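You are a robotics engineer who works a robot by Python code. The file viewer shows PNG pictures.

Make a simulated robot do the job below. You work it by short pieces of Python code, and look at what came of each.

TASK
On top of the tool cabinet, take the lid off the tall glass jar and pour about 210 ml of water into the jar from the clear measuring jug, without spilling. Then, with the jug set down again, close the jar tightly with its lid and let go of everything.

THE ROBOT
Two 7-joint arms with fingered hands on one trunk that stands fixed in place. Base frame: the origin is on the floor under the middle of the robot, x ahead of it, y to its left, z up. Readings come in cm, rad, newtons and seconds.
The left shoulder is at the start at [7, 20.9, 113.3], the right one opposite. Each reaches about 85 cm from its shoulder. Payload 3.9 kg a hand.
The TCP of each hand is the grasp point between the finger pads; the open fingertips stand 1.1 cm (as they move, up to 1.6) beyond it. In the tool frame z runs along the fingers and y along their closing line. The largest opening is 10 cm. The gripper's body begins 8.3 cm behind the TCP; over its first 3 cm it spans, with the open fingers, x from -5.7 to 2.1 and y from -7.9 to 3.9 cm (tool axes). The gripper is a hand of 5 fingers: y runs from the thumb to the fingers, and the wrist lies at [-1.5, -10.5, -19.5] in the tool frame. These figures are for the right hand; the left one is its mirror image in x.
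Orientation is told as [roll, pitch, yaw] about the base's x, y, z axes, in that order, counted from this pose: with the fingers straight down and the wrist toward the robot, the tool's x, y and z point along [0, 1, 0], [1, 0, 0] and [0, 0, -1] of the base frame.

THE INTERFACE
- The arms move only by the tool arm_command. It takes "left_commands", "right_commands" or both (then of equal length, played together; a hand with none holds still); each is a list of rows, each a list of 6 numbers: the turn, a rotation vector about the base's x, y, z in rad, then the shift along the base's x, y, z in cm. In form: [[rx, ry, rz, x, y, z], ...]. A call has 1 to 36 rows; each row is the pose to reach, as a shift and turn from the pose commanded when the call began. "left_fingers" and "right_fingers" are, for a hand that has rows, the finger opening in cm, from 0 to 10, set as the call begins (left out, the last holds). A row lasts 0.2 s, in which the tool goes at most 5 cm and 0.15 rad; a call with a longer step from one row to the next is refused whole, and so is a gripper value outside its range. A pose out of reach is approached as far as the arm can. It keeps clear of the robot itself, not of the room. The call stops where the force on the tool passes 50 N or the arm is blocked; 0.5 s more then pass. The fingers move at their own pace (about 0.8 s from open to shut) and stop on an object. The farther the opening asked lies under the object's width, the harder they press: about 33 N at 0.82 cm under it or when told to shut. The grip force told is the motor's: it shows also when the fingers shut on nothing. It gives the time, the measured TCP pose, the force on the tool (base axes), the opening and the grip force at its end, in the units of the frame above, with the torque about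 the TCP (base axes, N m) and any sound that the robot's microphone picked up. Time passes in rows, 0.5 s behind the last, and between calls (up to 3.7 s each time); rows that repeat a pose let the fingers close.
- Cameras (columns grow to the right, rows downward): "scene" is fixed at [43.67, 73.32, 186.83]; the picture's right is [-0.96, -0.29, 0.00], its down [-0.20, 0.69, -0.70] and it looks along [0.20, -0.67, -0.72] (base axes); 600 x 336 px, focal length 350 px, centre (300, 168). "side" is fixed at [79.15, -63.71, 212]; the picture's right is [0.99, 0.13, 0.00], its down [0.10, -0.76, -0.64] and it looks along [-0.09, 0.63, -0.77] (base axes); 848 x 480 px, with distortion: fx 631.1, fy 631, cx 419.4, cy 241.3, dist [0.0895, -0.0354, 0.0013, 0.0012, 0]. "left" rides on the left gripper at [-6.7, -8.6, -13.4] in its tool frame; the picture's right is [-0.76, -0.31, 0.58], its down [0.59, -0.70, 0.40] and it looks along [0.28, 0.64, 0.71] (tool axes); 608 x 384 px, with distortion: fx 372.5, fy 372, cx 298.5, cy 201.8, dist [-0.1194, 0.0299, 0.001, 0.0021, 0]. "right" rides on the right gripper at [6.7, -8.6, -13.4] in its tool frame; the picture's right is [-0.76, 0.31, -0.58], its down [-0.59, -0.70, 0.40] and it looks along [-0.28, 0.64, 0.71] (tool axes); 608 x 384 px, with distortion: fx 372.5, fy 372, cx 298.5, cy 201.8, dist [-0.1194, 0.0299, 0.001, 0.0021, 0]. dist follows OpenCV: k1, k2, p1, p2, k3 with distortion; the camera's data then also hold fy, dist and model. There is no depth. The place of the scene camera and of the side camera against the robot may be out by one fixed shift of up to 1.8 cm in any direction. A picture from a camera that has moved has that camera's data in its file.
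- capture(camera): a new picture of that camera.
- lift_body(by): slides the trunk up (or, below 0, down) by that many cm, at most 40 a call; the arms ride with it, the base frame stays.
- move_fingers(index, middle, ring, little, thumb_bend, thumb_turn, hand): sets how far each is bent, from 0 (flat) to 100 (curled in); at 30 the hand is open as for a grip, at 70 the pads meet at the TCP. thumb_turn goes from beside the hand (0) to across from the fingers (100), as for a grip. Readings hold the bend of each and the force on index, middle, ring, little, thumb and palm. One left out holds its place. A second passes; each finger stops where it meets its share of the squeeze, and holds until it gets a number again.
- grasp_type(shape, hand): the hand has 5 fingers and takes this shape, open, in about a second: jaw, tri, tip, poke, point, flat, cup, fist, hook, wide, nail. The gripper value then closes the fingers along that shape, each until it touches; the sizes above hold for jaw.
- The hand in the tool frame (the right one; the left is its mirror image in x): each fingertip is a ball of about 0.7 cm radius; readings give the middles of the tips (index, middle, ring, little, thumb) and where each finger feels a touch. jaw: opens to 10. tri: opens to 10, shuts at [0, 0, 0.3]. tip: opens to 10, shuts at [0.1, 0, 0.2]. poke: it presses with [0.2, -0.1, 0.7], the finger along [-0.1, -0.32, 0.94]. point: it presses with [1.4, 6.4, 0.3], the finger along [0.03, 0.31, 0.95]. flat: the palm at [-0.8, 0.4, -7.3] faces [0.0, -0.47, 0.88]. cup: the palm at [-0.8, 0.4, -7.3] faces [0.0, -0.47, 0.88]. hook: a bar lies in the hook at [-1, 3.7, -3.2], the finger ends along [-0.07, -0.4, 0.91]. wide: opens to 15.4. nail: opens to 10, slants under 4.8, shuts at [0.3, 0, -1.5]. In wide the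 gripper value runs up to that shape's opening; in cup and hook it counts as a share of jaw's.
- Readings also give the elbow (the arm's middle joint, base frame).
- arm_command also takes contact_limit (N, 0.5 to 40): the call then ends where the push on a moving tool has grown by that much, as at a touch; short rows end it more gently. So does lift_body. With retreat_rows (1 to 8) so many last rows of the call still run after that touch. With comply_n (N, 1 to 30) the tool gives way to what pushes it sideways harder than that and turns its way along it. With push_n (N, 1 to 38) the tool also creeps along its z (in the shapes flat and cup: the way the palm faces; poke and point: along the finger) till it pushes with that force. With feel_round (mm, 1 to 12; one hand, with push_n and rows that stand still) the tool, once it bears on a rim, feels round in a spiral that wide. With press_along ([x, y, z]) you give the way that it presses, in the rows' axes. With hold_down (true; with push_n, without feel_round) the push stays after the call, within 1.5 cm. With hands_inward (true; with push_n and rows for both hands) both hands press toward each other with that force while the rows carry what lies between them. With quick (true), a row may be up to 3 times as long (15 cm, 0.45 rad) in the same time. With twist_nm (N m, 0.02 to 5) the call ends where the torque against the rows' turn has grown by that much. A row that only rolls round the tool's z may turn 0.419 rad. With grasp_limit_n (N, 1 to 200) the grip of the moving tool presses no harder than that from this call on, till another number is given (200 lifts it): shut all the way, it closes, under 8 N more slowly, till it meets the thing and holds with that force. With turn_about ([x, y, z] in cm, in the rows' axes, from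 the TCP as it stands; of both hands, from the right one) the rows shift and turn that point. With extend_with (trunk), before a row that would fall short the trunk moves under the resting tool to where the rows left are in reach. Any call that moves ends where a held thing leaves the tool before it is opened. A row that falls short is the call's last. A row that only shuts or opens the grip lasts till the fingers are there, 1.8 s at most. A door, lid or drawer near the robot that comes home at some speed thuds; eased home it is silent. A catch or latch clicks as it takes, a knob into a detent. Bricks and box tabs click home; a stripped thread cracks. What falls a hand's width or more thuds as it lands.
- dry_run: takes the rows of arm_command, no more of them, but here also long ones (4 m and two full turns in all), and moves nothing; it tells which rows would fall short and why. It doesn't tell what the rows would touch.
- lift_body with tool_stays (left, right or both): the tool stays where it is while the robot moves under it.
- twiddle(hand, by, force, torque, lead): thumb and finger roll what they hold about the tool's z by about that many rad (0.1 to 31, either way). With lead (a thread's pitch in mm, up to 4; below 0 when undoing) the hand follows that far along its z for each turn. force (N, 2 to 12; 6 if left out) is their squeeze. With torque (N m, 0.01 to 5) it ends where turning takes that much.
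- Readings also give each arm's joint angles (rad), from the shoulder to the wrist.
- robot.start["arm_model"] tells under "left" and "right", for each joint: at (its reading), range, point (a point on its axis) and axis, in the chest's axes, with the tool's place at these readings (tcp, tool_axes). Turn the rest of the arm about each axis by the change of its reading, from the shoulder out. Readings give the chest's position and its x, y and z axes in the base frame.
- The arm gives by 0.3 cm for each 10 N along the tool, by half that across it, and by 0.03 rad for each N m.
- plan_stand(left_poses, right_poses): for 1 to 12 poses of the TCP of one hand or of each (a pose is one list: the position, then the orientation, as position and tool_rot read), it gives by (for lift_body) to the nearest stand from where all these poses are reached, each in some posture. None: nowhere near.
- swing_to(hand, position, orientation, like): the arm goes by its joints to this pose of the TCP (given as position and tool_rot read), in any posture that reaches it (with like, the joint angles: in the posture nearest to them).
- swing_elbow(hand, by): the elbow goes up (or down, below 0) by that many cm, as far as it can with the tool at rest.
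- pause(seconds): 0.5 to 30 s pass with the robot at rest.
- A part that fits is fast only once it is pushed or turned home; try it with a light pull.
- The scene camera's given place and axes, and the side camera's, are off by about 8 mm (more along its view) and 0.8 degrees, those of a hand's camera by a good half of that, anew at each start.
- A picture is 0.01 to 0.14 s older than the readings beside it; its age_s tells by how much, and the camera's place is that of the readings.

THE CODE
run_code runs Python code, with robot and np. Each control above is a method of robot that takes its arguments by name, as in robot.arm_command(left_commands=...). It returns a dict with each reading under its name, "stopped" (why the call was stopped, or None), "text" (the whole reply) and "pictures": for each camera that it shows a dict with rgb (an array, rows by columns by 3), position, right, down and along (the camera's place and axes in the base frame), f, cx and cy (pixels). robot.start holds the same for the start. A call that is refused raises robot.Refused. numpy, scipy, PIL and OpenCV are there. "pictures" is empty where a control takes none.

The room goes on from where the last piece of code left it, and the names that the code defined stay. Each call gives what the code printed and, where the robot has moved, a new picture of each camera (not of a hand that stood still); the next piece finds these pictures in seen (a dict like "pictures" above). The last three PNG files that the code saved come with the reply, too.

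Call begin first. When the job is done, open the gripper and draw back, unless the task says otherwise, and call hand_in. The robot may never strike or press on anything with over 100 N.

Request:
begin()

```text
The code runs in /workdir/runs/start0.
time_s: 0.0
left_position: [51.69, 29.15, 135.1]
left_tool_rot: [0.001, 0.001, 0.071]
left_ft_force: [-1.4, -0.7, -0.4]
left_ft_torque: [-0.01, -0.01, -0.02]
left_grip_width: 9.98
left_finger_force: 0.0
left_shape: jaw
left_bend: [30.0, 30.0, 30.0, 30.0, 30.0, 98.0]
left_finger forces: [0.0, 0.1, 0.1, 0.0, 0.1, 0.1]
left_fingertips: [[-0.62, 5.47, -0.06], [1.12, 5.71, 0.42], [2.76, 5.84, -0.01], [4.43, 5.42, -2.08], [0.04, -5.76, 0.28]]
left_joint angles: [2.96, 0.668, 0.695, 1.251, -0.417, -1.77, 0.899]
left_elbow: [13.43, 37.02, 136.24]
right_position: [35.27, -10.13, 136.01]
right_tool_rot: [0.003, -0.001, 0.07]
right_ft_force: [0.1, 0.0, -0.7]
right_ft_torque: [-0.02, -0.02, -0.02]
right_grip_width: 9.99
right_finger_force: 0.0
right_shape: jaw
right_bend: [30.0, 30.0, 30.0, 30.0, 30.0, 98.0]
right_finger forces: [0.1, 0.0, 0.0, 0.0, 0.0, 0.0]
right_fingertips: [[0.58, 5.46, -0.05], [-1.1, 5.69, 0.33], [-2.81, 5.73, 0.03], [-4.36, 5.3, -2.1], [-0.04, -5.77, 0.29]]
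right_joint angles: [2.834, 0.723, 1.457, 1.665, 1.293, 2.232, -3.011]
right_elbow: [14.55, -37.71, 135.84]
trunk travel left (down, up): [-77.5, 6.5]
chest position: [-0.07, 0.07, 113.33]
chest axes: [[1.0, 0.0, 0.0], [0.0, 1.0, 0.0], [0.0, 0.0, 1.0]]
at 0 s; pictures: scene, right, left, side
```

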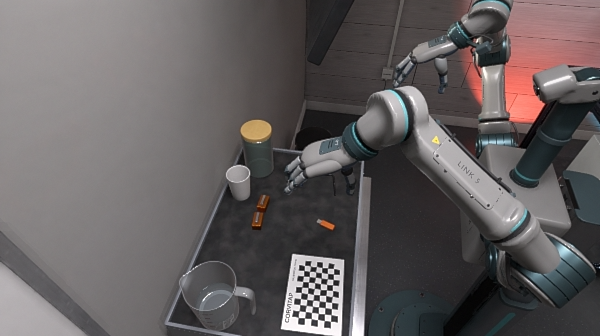

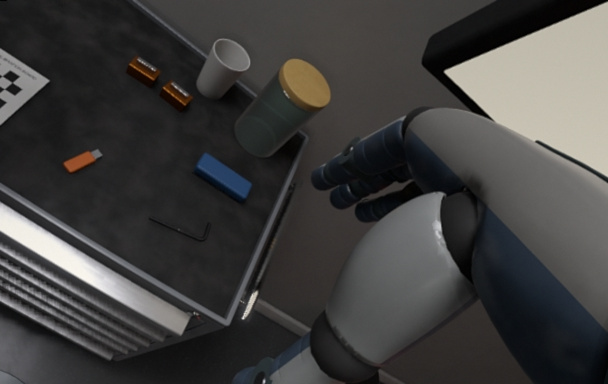

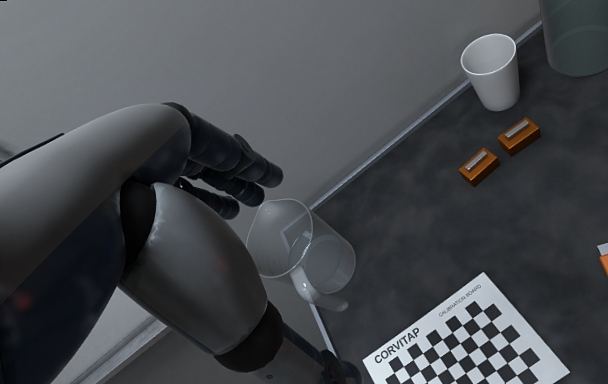

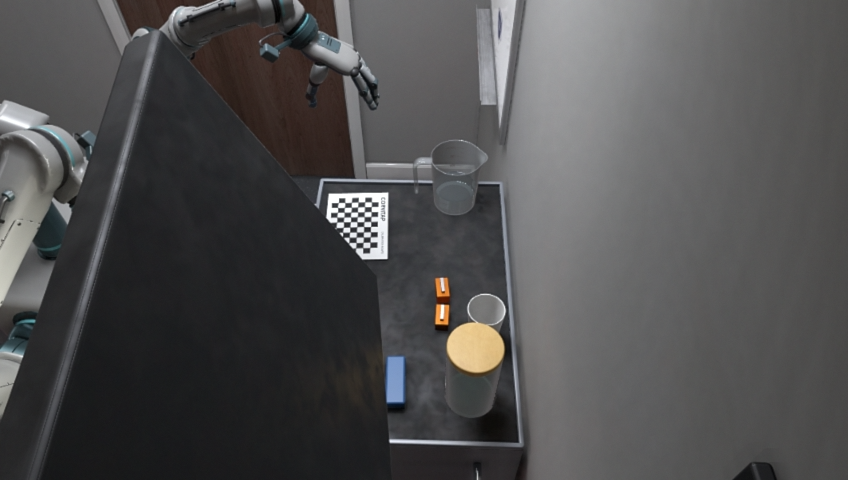

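```python
import numpy as np, cv2, json, os
from PIL import Image
print(robot.start.keys())
for k,p in robot.start['pictures'].items():
    print(k,{a:(b if a!='rgb' else b.shape) for a,b in p.items()})
print(json.dumps(robot.start['arm_model']))
print(os.getcwd(), os.listdir('.'))
def save(name,img,box=None,s=3):
    if box is not None:
        x0,y0,x1,y1=box; img=img[y0:y1,x0:x1]
    img=cv2.resize(img,None,fx=s,fy=s,interpolation=cv2.INTER_CUBIC)
    Image.fromarray(img).save(name)
P0=robot.start['pictures']
save('a.png',P0['side']['rgb'],(300,110,560,480),3)
save('b.png',P0['scene']['rgb'],(140,100,400,336),4)
```

```text
dict_keys(['stopped', 'text', 'time_s', 'left_position', 'left_tool_rot', 'left_ft_force', 'left_ft_torque', 'left_grip_width', 'left_finger_force', 'left_shape', 'left_bend', 'left_finger forces', 'left_fingertips', 'left_joint angles', 'left_elbow', 'right_position', 'right_tool_rot', 'right_ft_force', 'right_ft_torque', 'right_grip_width', 'right_finger_force', 'right_shape', 'right_bend', 'right_finger forces', 'right_fingertips', 'right_joint angles', 'right_elbow', 'trunk travel left (down, up)', 'chest position', 'chest axes', 'pictures', 'arm_model'])
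scene {'position': array([ 43.67,  73.32, 186.83]), 'right': array([-0.9584, -0.2855,  0.    ]), 'down': array([-0.2046,  0.6866, -0.6976]), 'along': array([ 0.1992, -0.6686, -0.7165]), 'f': 350.0, 'cx': 300.0, 'cy': 168.0, 'age_s': 0.035, 'rgb': (336, 600, 3)}
right {'position': array([ 26.25,  -4.08, 149.48]), 'right': array([ 0.3586, -0.7348,  0.5758]), 'down': array([-0.6598, -0.6359, -0.4006]), 'along': array([ 0.6605, -0.2362, -0.7127]), 'f': 372.5, 'cx': 298.5, 'cy': 201.8, 'fy': 372.0, 'dist': array([-0.1194,  0.0299,  0.001 ,  0.0021,  0.    ]), 'model': 'radial', 'age_s': 0.038, 'rgb': (384, 608, 3)}
left {'position': array([ 43.74,  21.89, 148.47]), 'right': array([-0.2514, -0.7773, -0.5767]), 'down': array([-0.7443,  0.5361, -0.3982]), 'along': array([ 0.6187,  0.3291, -0.7133]), 'f': 372.5, 'cx': 298.5, 'cy': 201.8, 'fy': 372.0, 'dist': array([-0.1194,  0.0299,  0.001 ,  0.0021,  0.    ]), 'model': 'radial', 'age_s': 0.04, 'rgb': (384, 608, 3)}
side {'position': array([ 79.15, -63.71, 212.  ]), 'right': array([0.9909, 0.1346, 0.    ]), 'down': array([ 0.1035, -0.7618, -0.6395]), 'along': array([-0.0861,  0.6336, -0.7688]), 'f': 631.1, 'cx': 419.4, 'cy': 241.3, 'fy': 631.0, 'dist': array([ 0.0895, -0.0354,  0.0013,  0.0012,  0.    ]), 'model': 'radial', 'age_s': 0.023, 'rgb': (480, 848, 3)}
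{"left": {"at": [2.96008, 0.66811, 0.69551, 1.25175, -0.41801, -1.76976, 0.89954], "range": [[-1.15192, 2.96706], [-0.40143, 2.56563], [-2.56563, 2.56563], [0.03491, 2.51327], [-2.86234, 2.86234], [-2.86234, 2.86234], [-3.00197, 3.00197]], "point": [[7.0, 13.95, 0.0], [7.0, 20.87, 0.0], [8.22, 26.23, 6.67], [13.53, 37.23, 22.99], [22.11, 36.39, 30.13], [41.11, 29.9, 41.15], [44.41, 30.14, 36.76]], "axis": [[0.0, -1.0, 0.0], [-0.9836, 0.0, 0.1805], [-0.1417, -0.6195, -0.7721], [0.5444, 0.6027, -0.5835], [-0.8295, 0.2833, -0.4813], [-0.8018, -0.5975, -0.0089], [-0.6008, -0.0428, 0.7983]], "slides": [false, false, false, false, false, false, false], "tcp": [51.72, 29.15, 21.66], "tool_axes": [[-0.0716, 0.9974, -0.0004], [0.9974, 0.0716, 0.0006], [0.0006, -0.0003, -1.0]]}, "right": {"at": [2.83389, 0.72274, 1.45683, 1.66557, 1.29259, 2.23297, -3.00999], "range": [[-1.15192, 2.96706], [-0.40143, 2.56563], [-2.56563, 2.56563], [0.03491, 2.51327], [-2.86234, 2.86234], [-2.86234, 2.86234], [-3.00197, 3.00197]], "point": [[7.0, -13.95, 0.0], [7.0, -20.87, 0.0], [8.96, -26.59, 6.18], [14.45, -37.72, 22.35], [18.28, -30.8, 30.25], [24.79, -12.37, 42.2], [28.1, -12.13, 37.81]], "axis": [[0.0, -1.0, 0.0], [0.953, 0.0, -0.3028], [0.2271, -0.6614, 0.7148], [-0.9241, 0.0852, 0.3725], [0.2845, 0.8044, 0.5216], [0.1496, 0.8716, -0.4668], [0.6006, 0.0432, -0.7984]], "slides": [false, false, false, false, false, false, false], "tcp": [35.19, -10.11, 22.71], "tool_axes": [[-0.0702, 0.9975, 0.0012], [0.9975, 0.0702, 0.0004], [0.0003, 0.0012, -1.0]]}}
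/workdir/runs/start0 ['now.json', '.link', '.new', '.mark', '.shown', 'printed.txt', 'pics']
at 0 s; pictures: a.png, b.png
```

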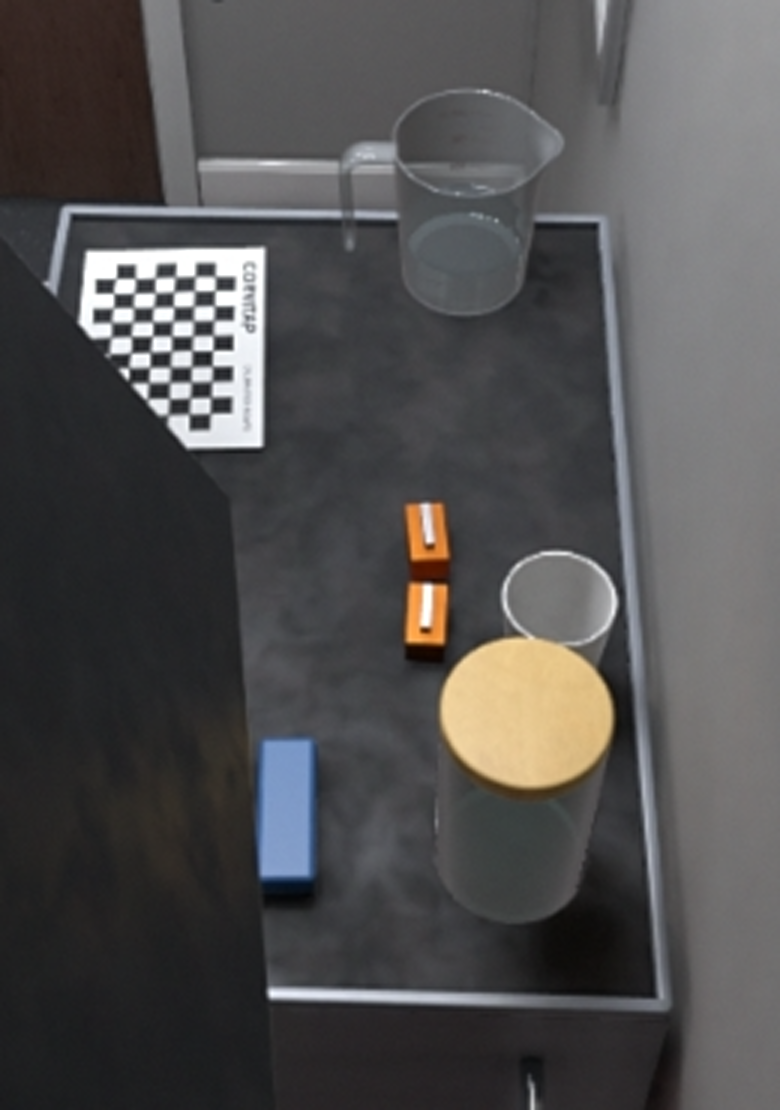

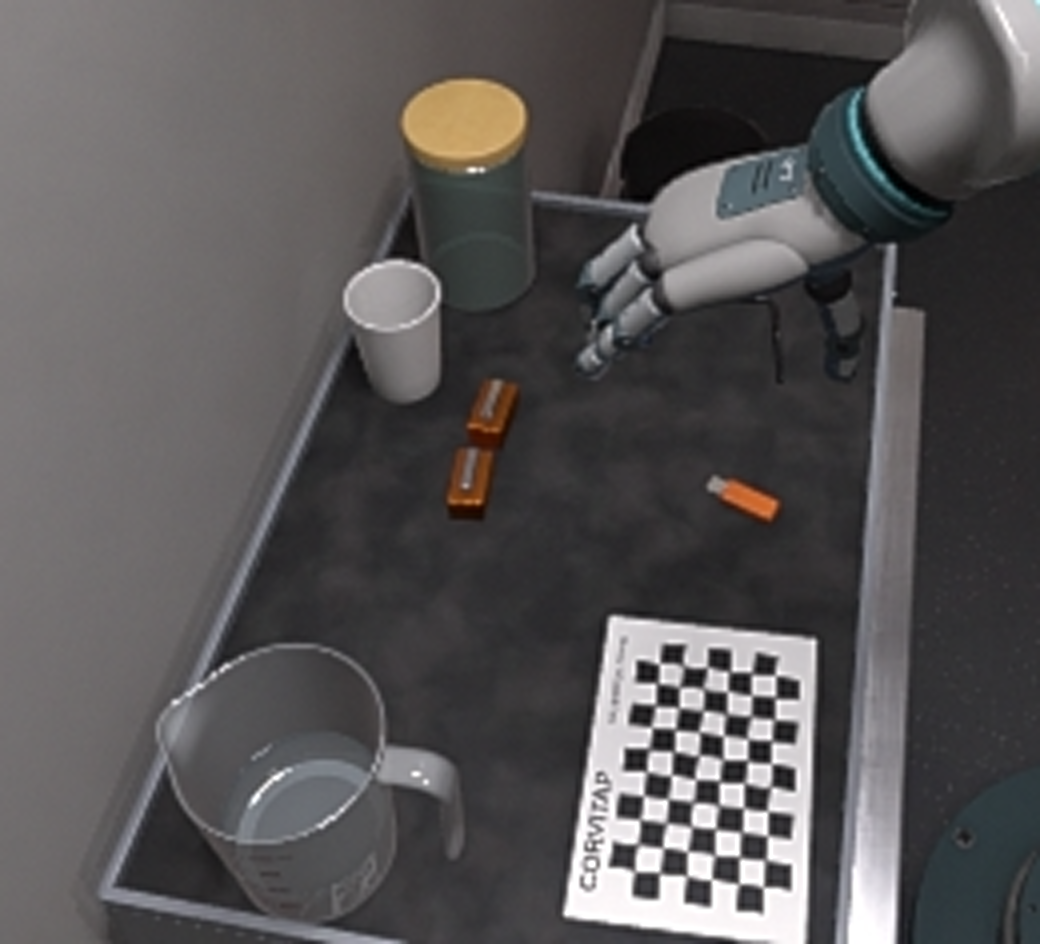

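```python
from scipy.spatial.transform import Rotation as Rot
from scipy.optimize import least_squares
np.set_printoptions(precision=3,suppress=True,linewidth=150)
def Kof(p): return np.array([[p['f'],0,p['cx']],[0,p.get('fy',p['f']),p['cy']],[0,0,1.]])
def Dof(p): return np.array(p.get('dist',np.zeros(5)),float)
def Rc(p): return np.array([p['right'],p['down'],p['along']],float)
def ray(p,uv):
    n=cv2.undistortPointsIter(np.array([[uv]],float),Kof(p),Dof(p),None,None,(3,50,1e-9))[0,0]
    d=Rc(p).T@np.array([n[0],n[1],1.]); return np.array(p['position'],float),d/np.linalg.norm(d)
def proj(p,X):
    X=np.atleast_2d(np.array(X,float)); c=(X-p['position'])@Rc(p).T
    uv,_=cv2.projectPoints(c,np.zeros(3),np.zeros(3),Kof(p),Dof(p)); return uv[:,0]
def tri(obs):
    A=np.zeros((3,3));b=np.zeros(3);rs=[]
    for p,uv in obs:
        o,d=ray(p,uv);M=np.eye(3)-np.outer(d,d);A+=M;b+=M@o;rs.append((o,M))
    X=np.linalg.solve(A,b); return X,[round(float(np.linalg.norm(M@(X-o))),2) for o,M in rs]
def onz(p,uv,z):
    o,d=ray(p,uv); return o+d*(z-o[2])/d[2]
S,C,L,R_=P0['side'],P0['scene'],P0['left'],P0['right']
print('lid',tri([(S,(475.7,347.5)),(C,(256.2,130)),(R_,(305,83))]))
print('cup top',tri([(S,(486.3,309.5)),(C,(238,174)),(R_,(231,55)),(L,(489,53))]))
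print('board corner far',tri([(S,(387.7,259)),(C,(292.5,254)),(L,(483,272)),(R_,(49,81))]))
print('board corner 2',tri([(S,(388,192.5)),(C,(281,329))]))
print('jug top',tri([(S,(456,157)),(C,(209,286)),(L,(280,238))]))
print('spout',tri([(S,(488,158)),(C,(179,281)),(L,(265,199))]))
print('usb',tri([(C,(327,225)),(R_,(80,162))]))
print('cab corner FR',tri([(S,(522,444)),(C,(243,146)),(R_,(308,135))]))
print('cab corner FL',tri([(S,(502,183)),(C,(165,323))]))
save('a.png',R_['rgb'],None,2); save('b.png',L['rgb'],None,2)
```

```text
lid (array([ 81.538,  -6.42 , 114.269]), [0.48, 0.69, 0.75])
cup top (array([ 83.082,   6.712, 106.665]), [0.62, 0.73, 0.65, 0.33])
board corner far (array([60.084, 23.66 , 97.547]), [0.61, 0.62, 0.12, 0.68])
board corner 2 (array([56.784, 44.549, 98.533]), [0.27, 0.27])
jug top (array([ 73.118,  44.435, 111.528]), [0.75, 0.58, 1.03])
spout (array([ 80.525,  45.139, 111.551]), [0.71, 0.44, 0.94])
usb (array([53.281, 10.67 , 96.627]), [0.42, 0.42])
cab corner FR (array([ 91.991, -15.247,  97.525]), [0.45, 0.6, 0.53])
cab corner FL (array([84.629, 51.447, 98.762]), [0.11, 0.11])
at 0 s; pictures: a.png, b.png
```

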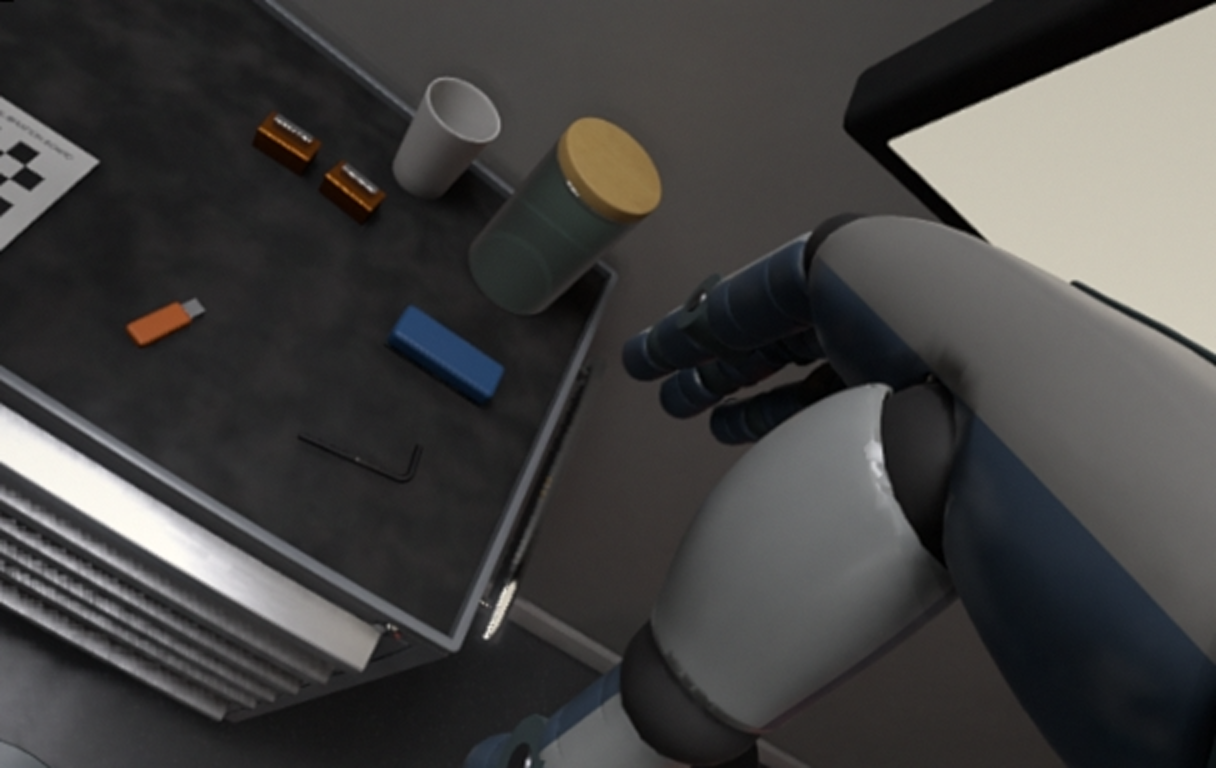

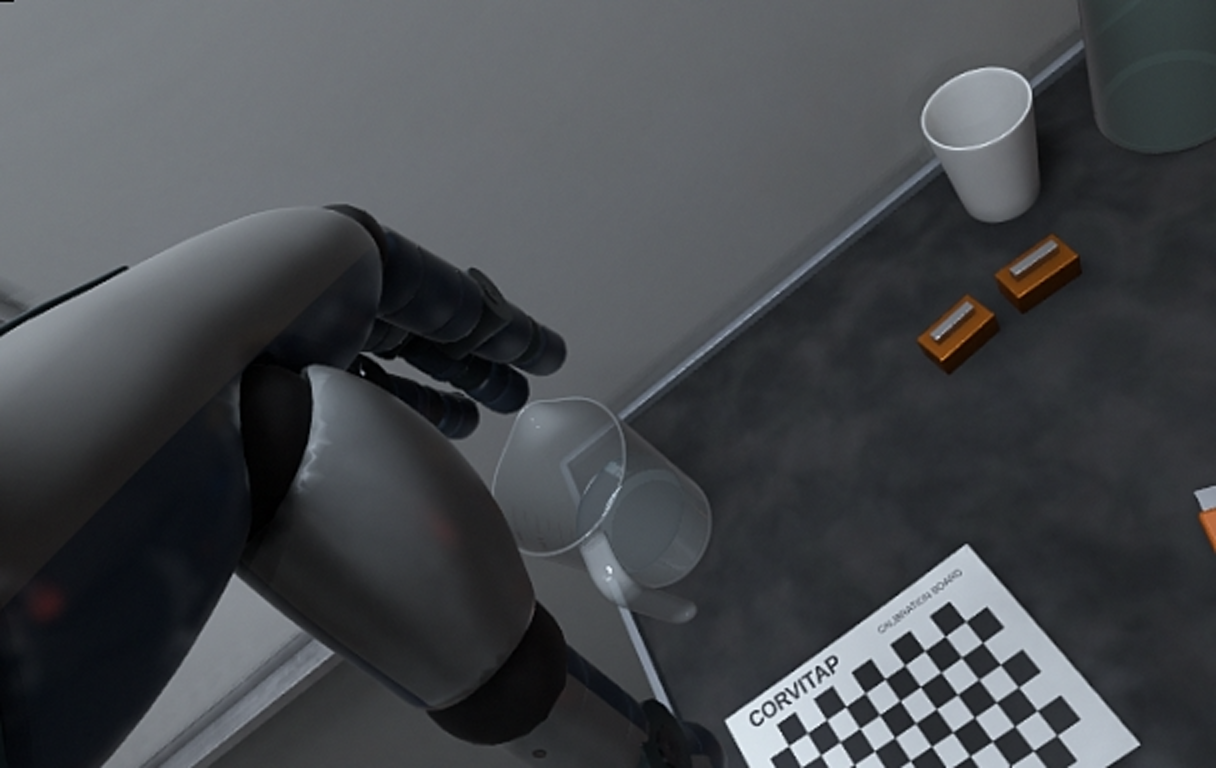

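```python
print('panel corner',tri([(S,(378,278)),(C,(318,65)),(R_,(423,62))]))
print('panel corner',tri([(S,(378,278)),(R_,(428,40))]))
print('panel corner',tri([(C,(318,65)),(R_,(423,62))]))
print('panel corner',tri([(C,(307,57)),(R_,(428,40))]))
# lid dia
for p,a,b,z in [(S,(446.7,347),(504.6,348),114.3),(C,(240.5,130),(272,130),114.3),(S,(431,156),(481,157),111.5)]:
    A,B=onz(p,a,z),onz(p,b,z);print(A,B,np.linalg.norm(A-B))
for nm,p,uv in [('cabNR',R_,(227,324)),('cabNL',S,(321,180)),('blue',S,(396,380)),('o1',S,(442,287)),('o2',S,(442,313)),('key',R_,(185,233))]:
    print(nm,onz(p,uv,98))
save('a.png',C['rgb'],(280,0,600,200),3)
```

```text
panel corner (array([ 64.606, -11.813, 137.336]), [1.98, 0.74, 1.53])
panel corner (array([ 65.707, -11.26 , 138.105]), [0.66, 0.66])
panel corner (array([ 64.14 , -13.036, 136.64 ]), [0.29, 0.29])
panel corner (array([ 67.179, -12.497, 138.134]), [0.94, 0.94])
[ 76.235  -6.554 114.3  ] [ 86.328  -5.347 114.3  ] 10.165304280053672
[ 87.175  -5.305 114.3  ] [ 77.411  -8.214 114.3  ] 10.187632459665588
[ 67.088  45.107 111.5  ] [ 78.645  46.308 111.5  ] 11.619298085320763
cabNR [ 46.1   -20.444  98.   ]
cabNL [38.776 47.021 98.   ]
blue [66.593 -5.745 98.   ]
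o1 [73.113 17.873 98.   ]
o2 [73.872 11.086 98.   ]
key [53.739 -7.596 98.   ]
at 0 s; pictures: a.png
```

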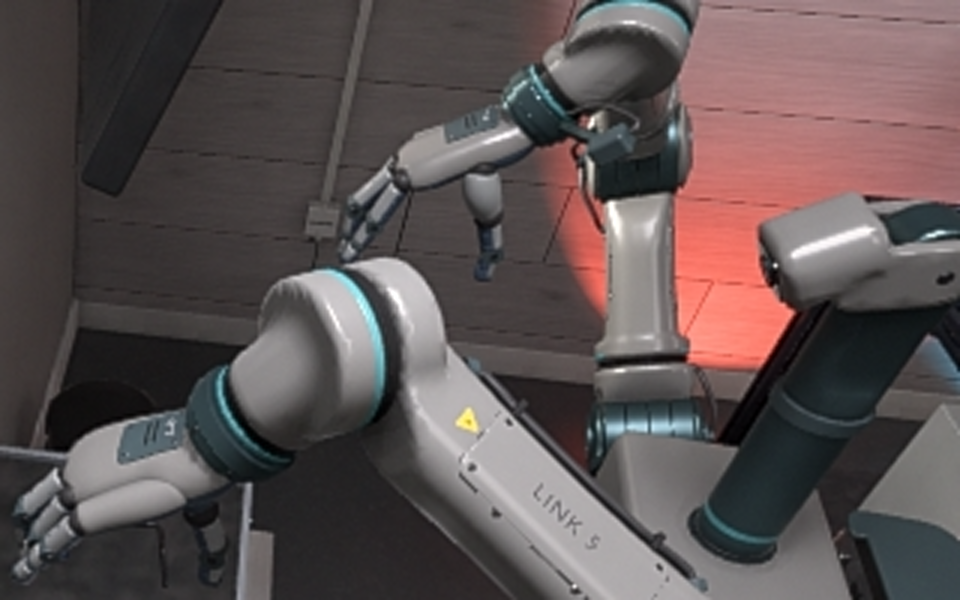

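```python
def plane(p,a,b):
    o,d1=ray(p,a);_,d2=ray(p,b);n=np.cross(d1,d2);n/=np.linalg.norm(n);return n,n@o
def hit(p,uv,pl):
    o,d=ray(p,uv);n,c=pl;return o+d*(c-n@o)/(n@d)
plA=plane(R_,(428,40),(505,0))
for uv in [(378,278),(300,188),(165,35)]: print('A',hit(S,uv,plA))
plA=plane(R_,(444,72),(608,0))
for uv in [(378,278),(300,188),(165,35)]: print('A lit',hit(S,uv,plA))
plB=plane(R_,(423,62),(490,120))
for uv in [(378,278),(384,380),(390,478)]: print('B',hit(S,uv,plB))
for uv in [(318,65),(353,0),(307,57),(335,0)]: print('Bs',hit(C,uv,plB))
save('a.png',R_['rgb'],(380,0,608,220),4)
g=lambda im,k: (255*(im/255.)**k).astype(np.uint8)
save('b.png',g(C['rgb'],0.55),(280,0,400,100),8)
save('c.png',g(S['rgb'],0.55),(0,0,500,480),2)
```

```text
A [ 66.451 -12.887 141.438]
A [ 58.848 -15.263 160.489]
A [ 50.627 -17.716 180.588]
A lit [ 68.259 -20.122 151.484]
A lit [ 61.441 -21.45  167.068]
A lit [ 53.793 -22.821 184.075]
B [ 65.355  -8.503 135.352]
B [ 69.215 -25.297 136.04 ]
B [ 72.131 -37.796 136.536]
Bs [ 64.393 -13.996 136.413]
Bs [ 61.578 -49.151 141.947]
Bs [ 69.141 -19.453 135.324]
Bs [ 68.482 -53.062 139.851]
at 0 s; pictures: a.png, b.png, c.png
```

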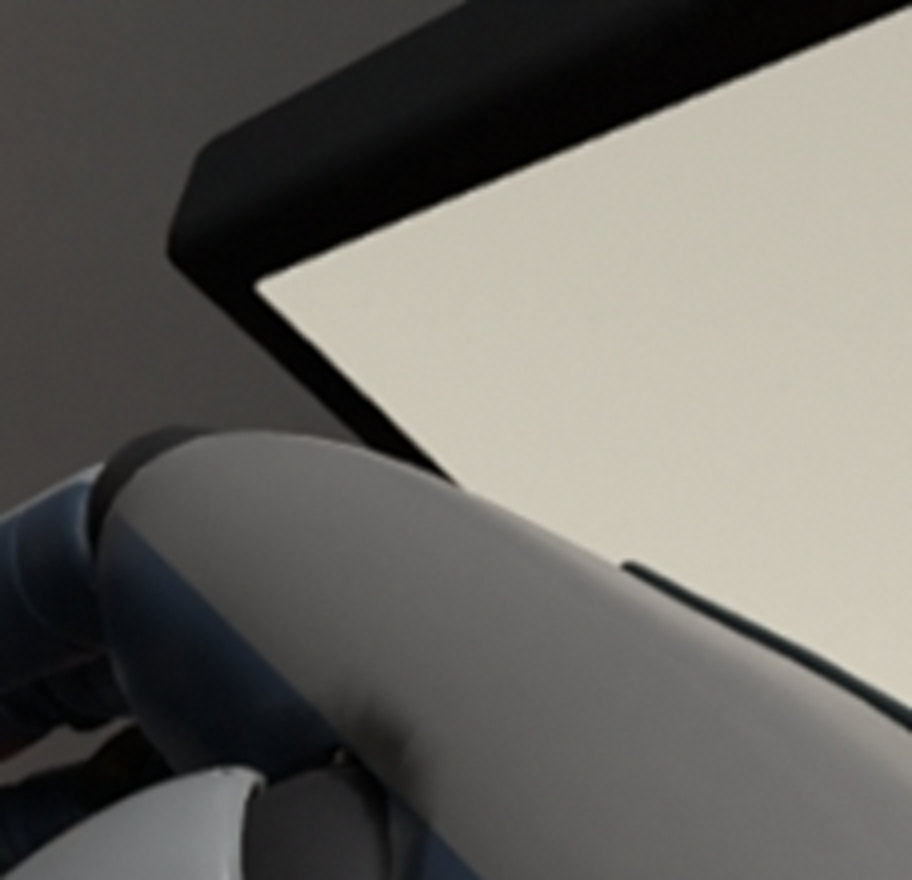

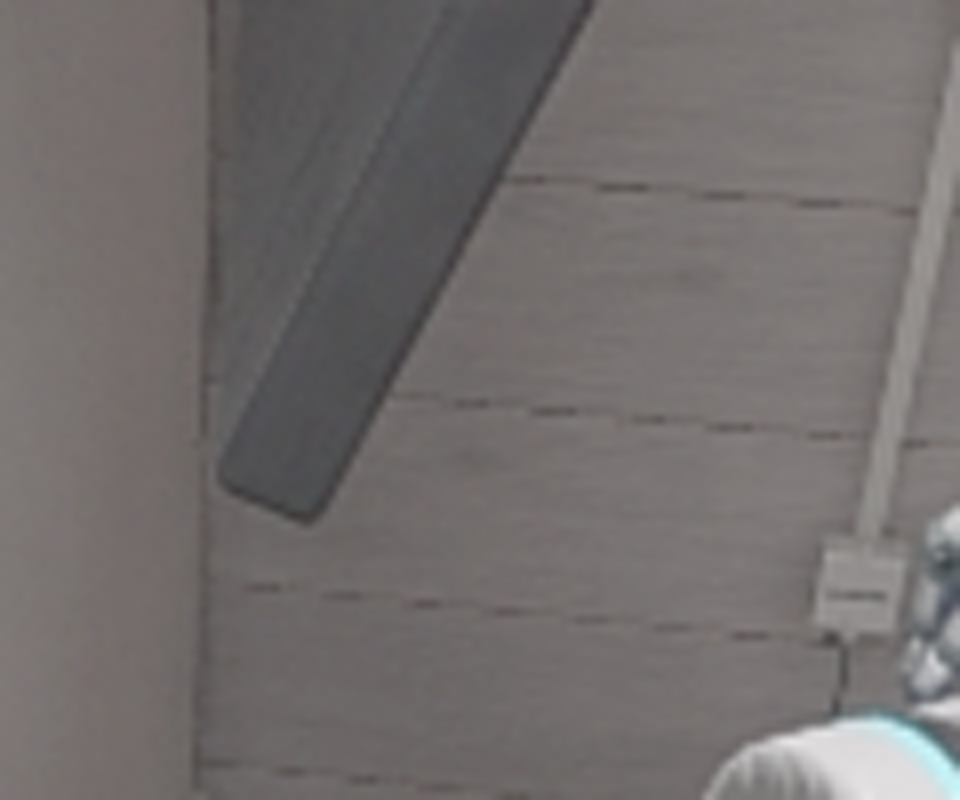

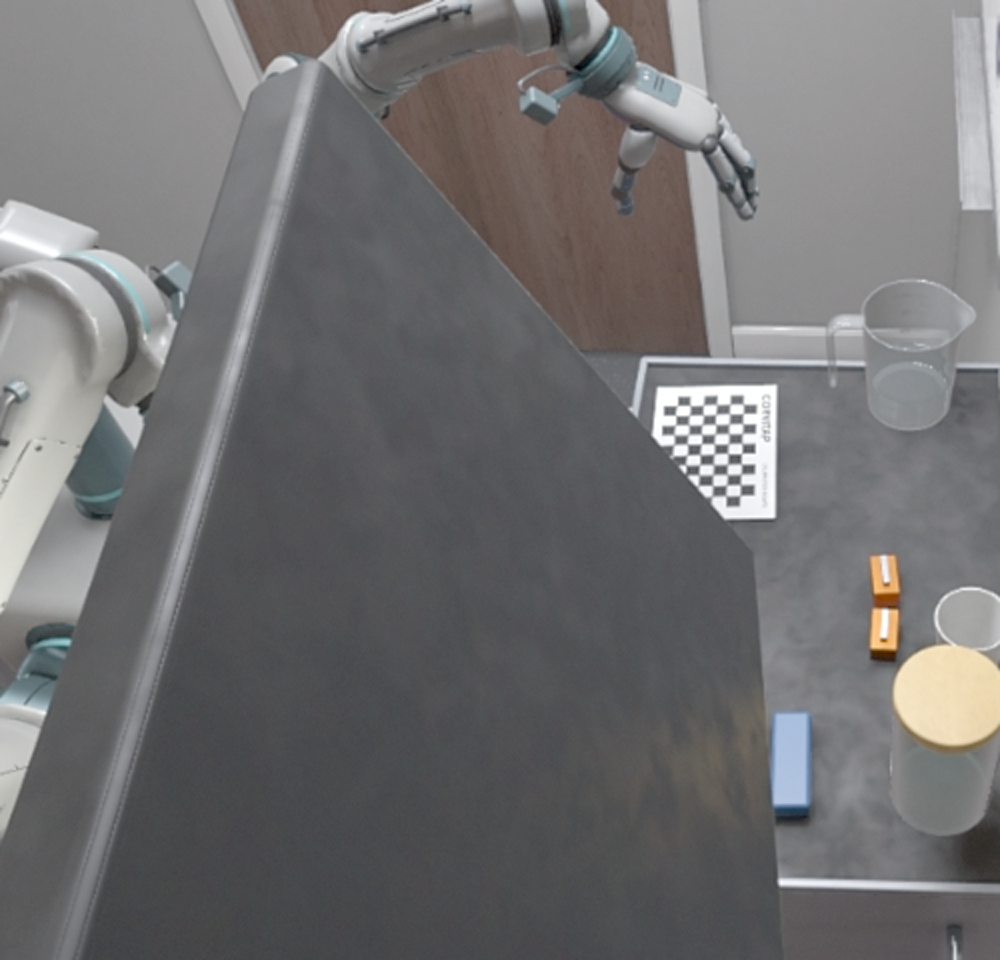

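```python
R0=np.array([[0,1,0],[1,0,0],[0,0,-1.]]).T
def rpy2R(r): return Rot.from_euler('xyz',r).as_matrix()@R0
def R2rpy(R): return Rot.from_matrix(R@R0.T).as_euler('xyz')
def rv(v): return Rot.from_rotvec(np.array(v,float)).as_matrix()
def Rz(d): return rv([0,0,np.radians(d)])
def Ry(d): return rv([0,np.radians(d),0])
def Rx(d): return rv([np.radians(d),0,0])
ST=dict(robot.start)
def upd(r):
    for k,v in r.items():
        if k!='pictures': ST[k]=v
    return r
def pose(h): return np.array(ST[h+'_position'],float),rpy2R(ST[h+'_tool_rot'])
AM=robot.start['arm_model']
def fk(h,q,chest=None):
    m=AM[h];chest=np.array(ST['chest position'] if chest is None else chest,float)
    R=np.eye(3);t=np.zeros(3);pts=[]
    for i in range(7):
        p=np.array(m['point'][i]);a=np.array(m['axis'][i]);a=a/np.linalg.norm(a)
        pts.append(R@p+t+chest)
        Ri=rv(a*(q[i]-m['at'][i])); t=R@(p-Ri@p)+t; R=R@Ri
    return R@np.array(m['tcp'])+t+chest,R@np.array(m['tool_axes']).T,np.array(pts)
def ik(h,p,R,q0,chest=None,w=0.02):
    lim=np.array(AM[h]['range']);q0=np.clip(q0,lim[:,0]+.011,lim[:,1]-.011)
    def f(q):
        a,b,_=fk(h,q,chest);return np.r_[a-p,20*Rot.from_matrix(b@R.T).as_rotvec(),w*(q-q0)]
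    s=least_squares(f,q0,bounds=(lim[:,0]+.01,lim[:,1]-.01),max_nfev=80)
    return s.x,np.linalg.norm(s.fun[:6])
def rows_to(h,p,R=None,v=3.0,w=0.1,start=None,ease=True,hold=0):
    p0,Ra=pose(h) if start is None else start
    R=Ra if R is None else R
    d=np.array(p,float)-p0;r=Rot.from_matrix(R@Ra.T).as_rotvec()
    k=1.5 if ease else 1
    n=int(max(1,np.ceil(k*np.linalg.norm(d)/v),np.ceil(k*np.linalg.norm(r)/w)))
    n=min(n,36-hold)
    s=np.arange(1,n+1)/n
    if ease: s=s*s*(3-2*s)
    s=np.r_[s,np.ones(hold)]
    return [list(map(float,np.r_[r*a,d*a])) for a in s]
def rep(h,r=None):
    print(h,'pos',ST[h+'_position'],'rot',ST[h+'_tool_rot'],'F',ST[h+'_ft_force'],'T',ST[h+'_ft_torque'],'w',ST[h+'_grip_width'],'gf',ST[h+'_finger_force'],'elb',ST[h+'_elbow'],'q',ST[h+'_joint angles'],'chest',ST['chest position'][2], ('STOP '+str(r['stopped'])) if r and r['stopped'] else '')
def fing(h): print(h,'bend',ST[h+'_bend'],'forces',ST[h+'_finger forces'],'tips',ST[h+'_fingertips'])
def move(h,p,R=None,v=3.0,w=0.1,fingers=None,ease=True,hold=0,quiet=False,**kw):
    a={h+'_commands':rows_to(h,p,R,v,w,ease=ease,hold=hold)}
    if fingers is not None: a[h+'_fingers']=fingers
    r=upd(robot.arm_command(**a,**kw))
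    if not quiet or r['stopped']: rep(h,r)
    return r
def dry(h,p,R=None):
    r=robot.dry_run(**{h+'_commands':rows_to(h,p,R,ease=False)});print(r['text']);return r
for h in ['left','right']:
    a,b,pts=fk(h,ST[h+'_joint angles']);print(a,R2rpy(b),pts)
print(robot.start['text'])
dry('left',[58,40,125],rpy2R([0,0,0.5]))
```

```text
[ 51.65   29.233 134.99 ] [-0.001 -0.     0.072] [[  6.93   14.02  113.33 ]
 [  6.93   20.94  113.33 ]
 [  8.151  26.299 120.   ]
 [ 13.463  37.298 136.32 ]
 [ 22.043  36.467 143.461]
 [ 41.048  29.995 154.484]
 [ 44.346  30.232 150.092]]
[ 35.128 -10.047 136.069] [ 0.001 -0.001  0.072] [[  6.93  -13.88  113.33 ]
 [  6.93  -20.8   113.33 ]
 [  8.889 -26.522 119.509]
 [ 14.376 -37.656 135.677]
 [ 18.205 -30.743 143.583]
 [ 24.715 -12.324 155.55 ]
 [ 28.028 -12.079 151.163]]
time_s: 0.0
left_position: [51.69, 29.15, 135.1]
left_tool_rot: [0.001, 0.001, 0.071]
left_ft_force: [-1.4, -0.7, -0.4]
left_ft_torque: [-0.01, -0.01, -0.02]
left_grip_width: 9.98
left_finger_force: 0.0
left_shape: jaw
left_bend: [30.0, 30.0, 30.0, 30.0, 30.0, 98.0]
left_finger forces: [0.0, 0.1, 0.1, 0.0, 0.1, 0.1]
left_fingertips: [[-0.62, 5.47, -0.06], [1.12, 5.71, 0.42], [2.76, 5.84, -0.01], [4.43, 5.42, -2.08], [0.04, -5.76, 0.28]]
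left_joint angles: [2.96, 0.668, 0.695, 1.251, -0.417, -1.77, 0.899]
left_elbow: [13.43, 37.02, 136.24]
right_position: [35.27, -10.13, 136.01]
right_tool_rot: [0.003, -0.001, 0.07]
right_ft_force: [0.1, 0.0, -0.7]
right_ft_torque: [-0.02, -0.02, -0.02]
right_grip_width: 9.99
right_finger_force: 0.0
right_shape: jaw
right_bend: [30.0, 30.0, 30.0, 30.0, 30.0, 98.0]
right_finger forces: [0.1, 0.0, 0.0, 0.0, 0.0, 0.0]
right_fingertips: [[0.58, 5.46, -0.05], [-1.1, 5.69, 0.33], [-2.81, 5.73, 0.03], [-4.36, 5.3, -2.1], [-0.04, -5.77, 0.29]]
right_joint angles: [2.834, 0.723, 1.457, 1.665, 1.293, 2.232, -3.011]
right_elbow: [14.55, -37.71, 135.84]
trunk travel left (down, up): [-77.5, 6.5]
chest position: [-0.07, 0.07, 113.33]
chest axes: [[1.0, 0.0, 0.0], [0.0, 1.0, 0.0], [0.0, 0.0, 1.0]]
every row is in reach
left fingertips at the last pose, as now bent (base frame): [[63.1, 42.1, 124.9], [62.5, 43.7, 124.5], [61.8, 45.2, 124.9], [60.7, 46.4, 127.0], [52.9, 37.2, 124.6]]
at 0 s; pictures: scene, side
```

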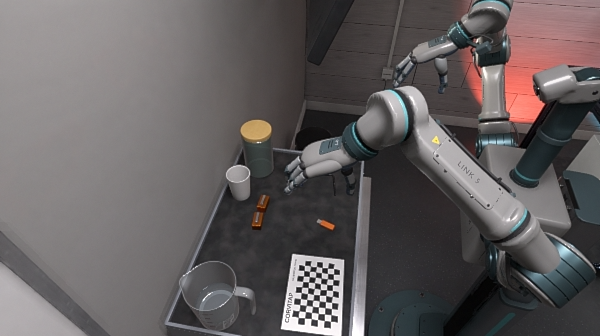

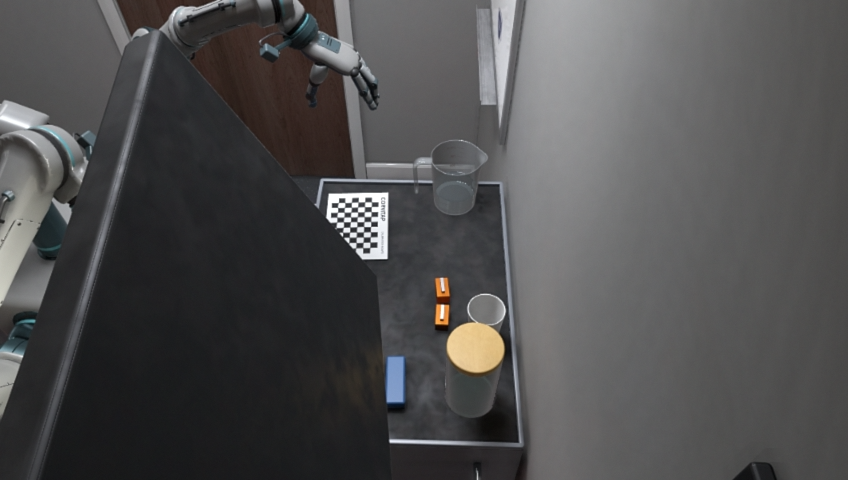

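```python
def Rside(h,yaw=0,pitch=0):
    B=np.array([[0,0,-1],[0,1,0],[1,0,0.]]).T if h=='left' else np.array([[0,0,1],[0,-1,0],[1,0,0.]]).T
    return Rz(yaw)@Ry(pitch)@B
CAMT={}
for h in ['left','right']:
    p,R=pose(h);c=P0[h];CAMT[h]=(R.T@(c['position']-p),Rc(c)@R)
def camat(h,p,R):
    c=dict(P0[h]);t,M=CAMT[h];c['position']=np.array(p)+R@t;A=M@R.T;c['right'],c['down'],c['along']=A;return c
def simpath(h,p,R,start=None,q=None,n=12,show=True):
    p0,Ra=pose(h) if start is None else start
    q=np.array(ST[h+'_joint angles']) if q is None else q
    r=Rot.from_matrix(R@Ra.T).as_rotvec()
    for s in np.arange(1,n+1)/n:
        q,e=ik(h,p0+(np.array(p)-p0)*s,rv(r*s)@Ra,q)
        if show and (round(s*n)%3==0):
            pts=fk(h,q)[2];print(round(s,2),q,round(e,2),'elb',pts[3].round(0),'wr',pts[5].round(0))
    return q
Rl=Rside('left',-10,25);pl=np.array([57,45,113.])
c=camat('left',pl,Rl);print(c['position'],proj(c,[[73,44.4,111.5],[73,44.4,97.5],[63.5,43.5,103]]))
simpath('left',pl,Rl)
r=robot.dry_run(left_commands=rows_to('left',pl,Rl,ease=False));print(r['text'])
```

```text
[ 46.373  38.285 124.69 ] [[459.219 263.06 ]
 [359.622 351.016]
 [317.844 362.084]]
0.25 [ 2.957  1.068  0.826  1.622 -0.904 -1.616  1.347] 0.0 elb [ 12.  45. 128.] wr [ 38.  34. 146.]
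0.5 [ 2.957  1.4    0.809  1.905 -1.34  -1.524  1.771] 0.0 elb [ 10.  49. 120.] wr [ 37.  37. 137.]
0.75 [ 2.902  1.668  0.75   2.088 -1.779 -1.469  2.195] 0.0 elb [  9.  50. 112.] wr [ 36.  38. 128.]
1.0 [ 2.833  1.803  0.614  2.15  -2.197 -1.42   2.693] 0.0 elb [  8.  49. 108.] wr [ 37.  38. 120.]
every row is in reach
left fingertips at the last pose, as now bent (base frame): [[58.2, 50.4, 113.4], [57.9, 50.6, 111.7], [56.9, 50.9, 110.4], [54.3, 51.0, 109.9], [56.3, 39.2, 112.8]]
at 0 s; pictures: scene, side
```

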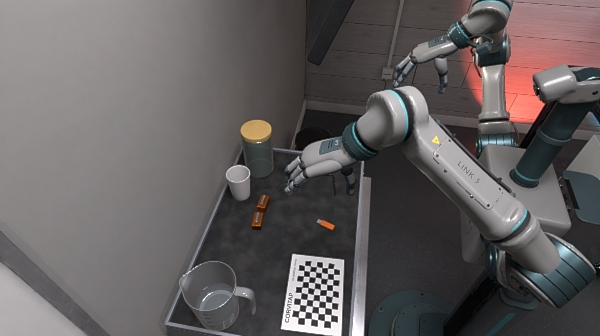

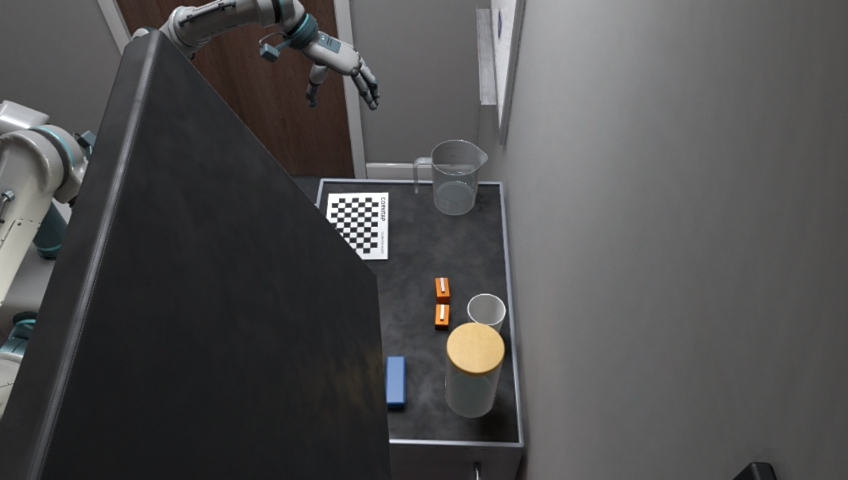

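```python
Rl=Rside('left',5,40);pl=np.array([56,37,113.])
c=camat('left',pl,Rl);print(c['position'],proj(c,[[73,44.4,111.5],[73,44.4,97.5],[63.5,43.5,103]]))
r=move('left',pl,Rl)
V1=r['pictures']; print(V1.keys())
save('a.png',V1['left']['rgb'],None,2)
```

```text
[ 50.803  28.055 126.698] [[483.359 188.431]
 [409.556 288.331]
 [343.285 271.453]]
left pos [55.45, 36.33, 115.87] rot [-0.777, -0.074, 1.457] F [0.5, 0.1, 0.0] T [0.01, -0.04, -0.02] w 9.98 gf 0.1 elb [11.96, 46.54, 126.39] q [2.958, 1.127, 0.492, 2.119, -1.527, -1.758, 3.005] chest 113.46 
dict_keys([])
Traceback (most recent call last):
  File "code7", line 6, in <module>
    save('a.png',V1['left']['rgb'],None,2)
                 ~~^^^^^^^^
KeyError: 'left'
at 5 s; pictures: scene, left, side
```

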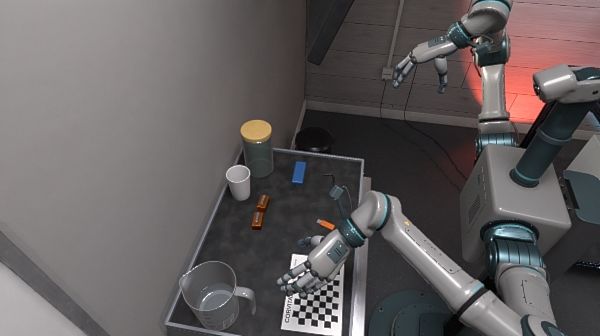

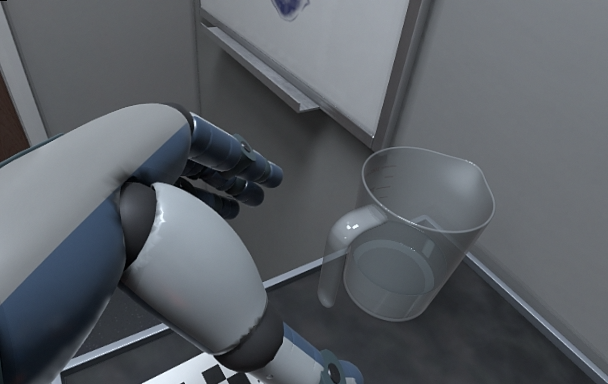

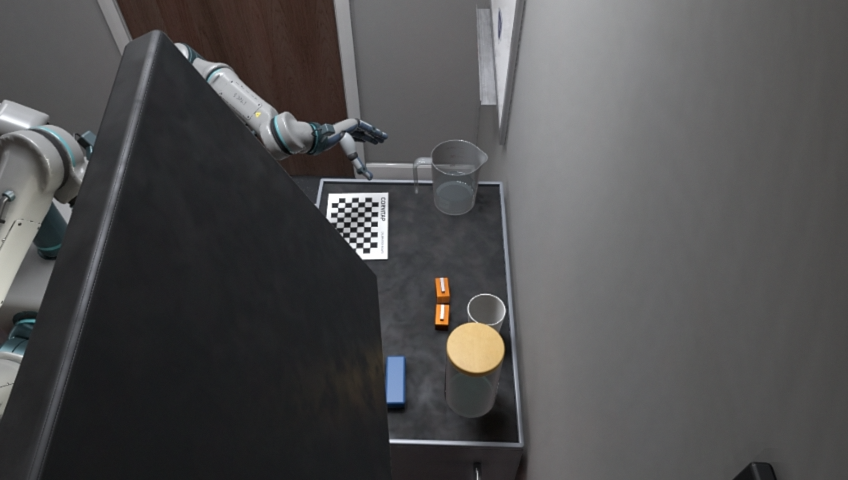

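```python
print(r['text'])
V1=dict(seen)
def gam(im,k=0.7): return (255*(im/255.)**k).astype(np.uint8)
save('a.png',gam(V1['left']['rgb']),(300,130,520,340),5)
save('b.png',gam(V1['scene']['rgb']),(170,250,270,336),10)
save('c.png',gam(V1['side']['rgb']),(405,130,505,225),10)
```

```text
time_s: 5.3
left_position: [55.45, 36.33, 115.87]
left_tool_rot: [-0.777, -0.074, 1.457]
left_ft_force: [0.5, 0.1, 0.0]
left_ft_torque: [0.01, -0.04, -0.02]
left_grip_width: 9.98
left_finger_force: 0.1
left_shape: jaw
left_bend: [30.0, 30.0, 30.0, 30.0, 30.0, 98.0]
left_finger forces: [0.1, 0.0, 0.0, 0.1, 0.1, 0.0]
left_fingertips: [[-0.62, 5.47, -0.06], [1.12, 5.71, 0.42], [2.76, 5.84, -0.01], [4.43, 5.42, -2.08], [0.04, -5.76, 0.28]]
left_joint angles: [2.958, 1.127, 0.492, 2.119, -1.527, -1.758, 3.005]
left_elbow: [11.96, 46.54, 126.39]
left hand out of reach, approached as far as the arm can: row 22 (row 22: joint 1, 7 at its end (1 is at the shoulder); short by 0.9 cm and 0.07 rad)
right_position: [35.29, -10.17, 135.99]
right_tool_rot: [0.003, -0.001, 0.07]
right_ft_force: [-0.1, 0.0, 1.6]
right_ft_torque: [0.02, -0.01, 0.0]
right_grip_width: 9.99
right_finger_force: 0.1
right_shape: jaw
right_bend: [30.0, 30.0, 30.0, 30.0, 30.0, 98.0]
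right_finger forces: [0.0, 0.1, 0.0, 0.1, 0.0, 0.1]
right_fingertips: [[0.58, 5.46, -0.05], [-1.1, 5.69, 0.33], [-2.81, 5.73, 0.03], [-4.36, 5.3, -2.1], [-0.04, -5.77, 0.29]]
right_joint angles: [2.833, 0.724, 1.457, 1.669, 1.293, 2.231, -3.007]
right_elbow: [14.5, -37.91, 135.8]
left joints allow a turn about the tool's z of: [5.934, 0.0]
trunk travel left (down, up): [-77.5, 6.5]
chest position: [-0.13, -0.01, 113.46]
chest axes: [[1.0, 0.0, -0.0002], [0.0, 1.0, 0.0003], [0.0002, -0.0003, 1.0]]
at 5 s; pictures: a.png, b.png, c.png
```

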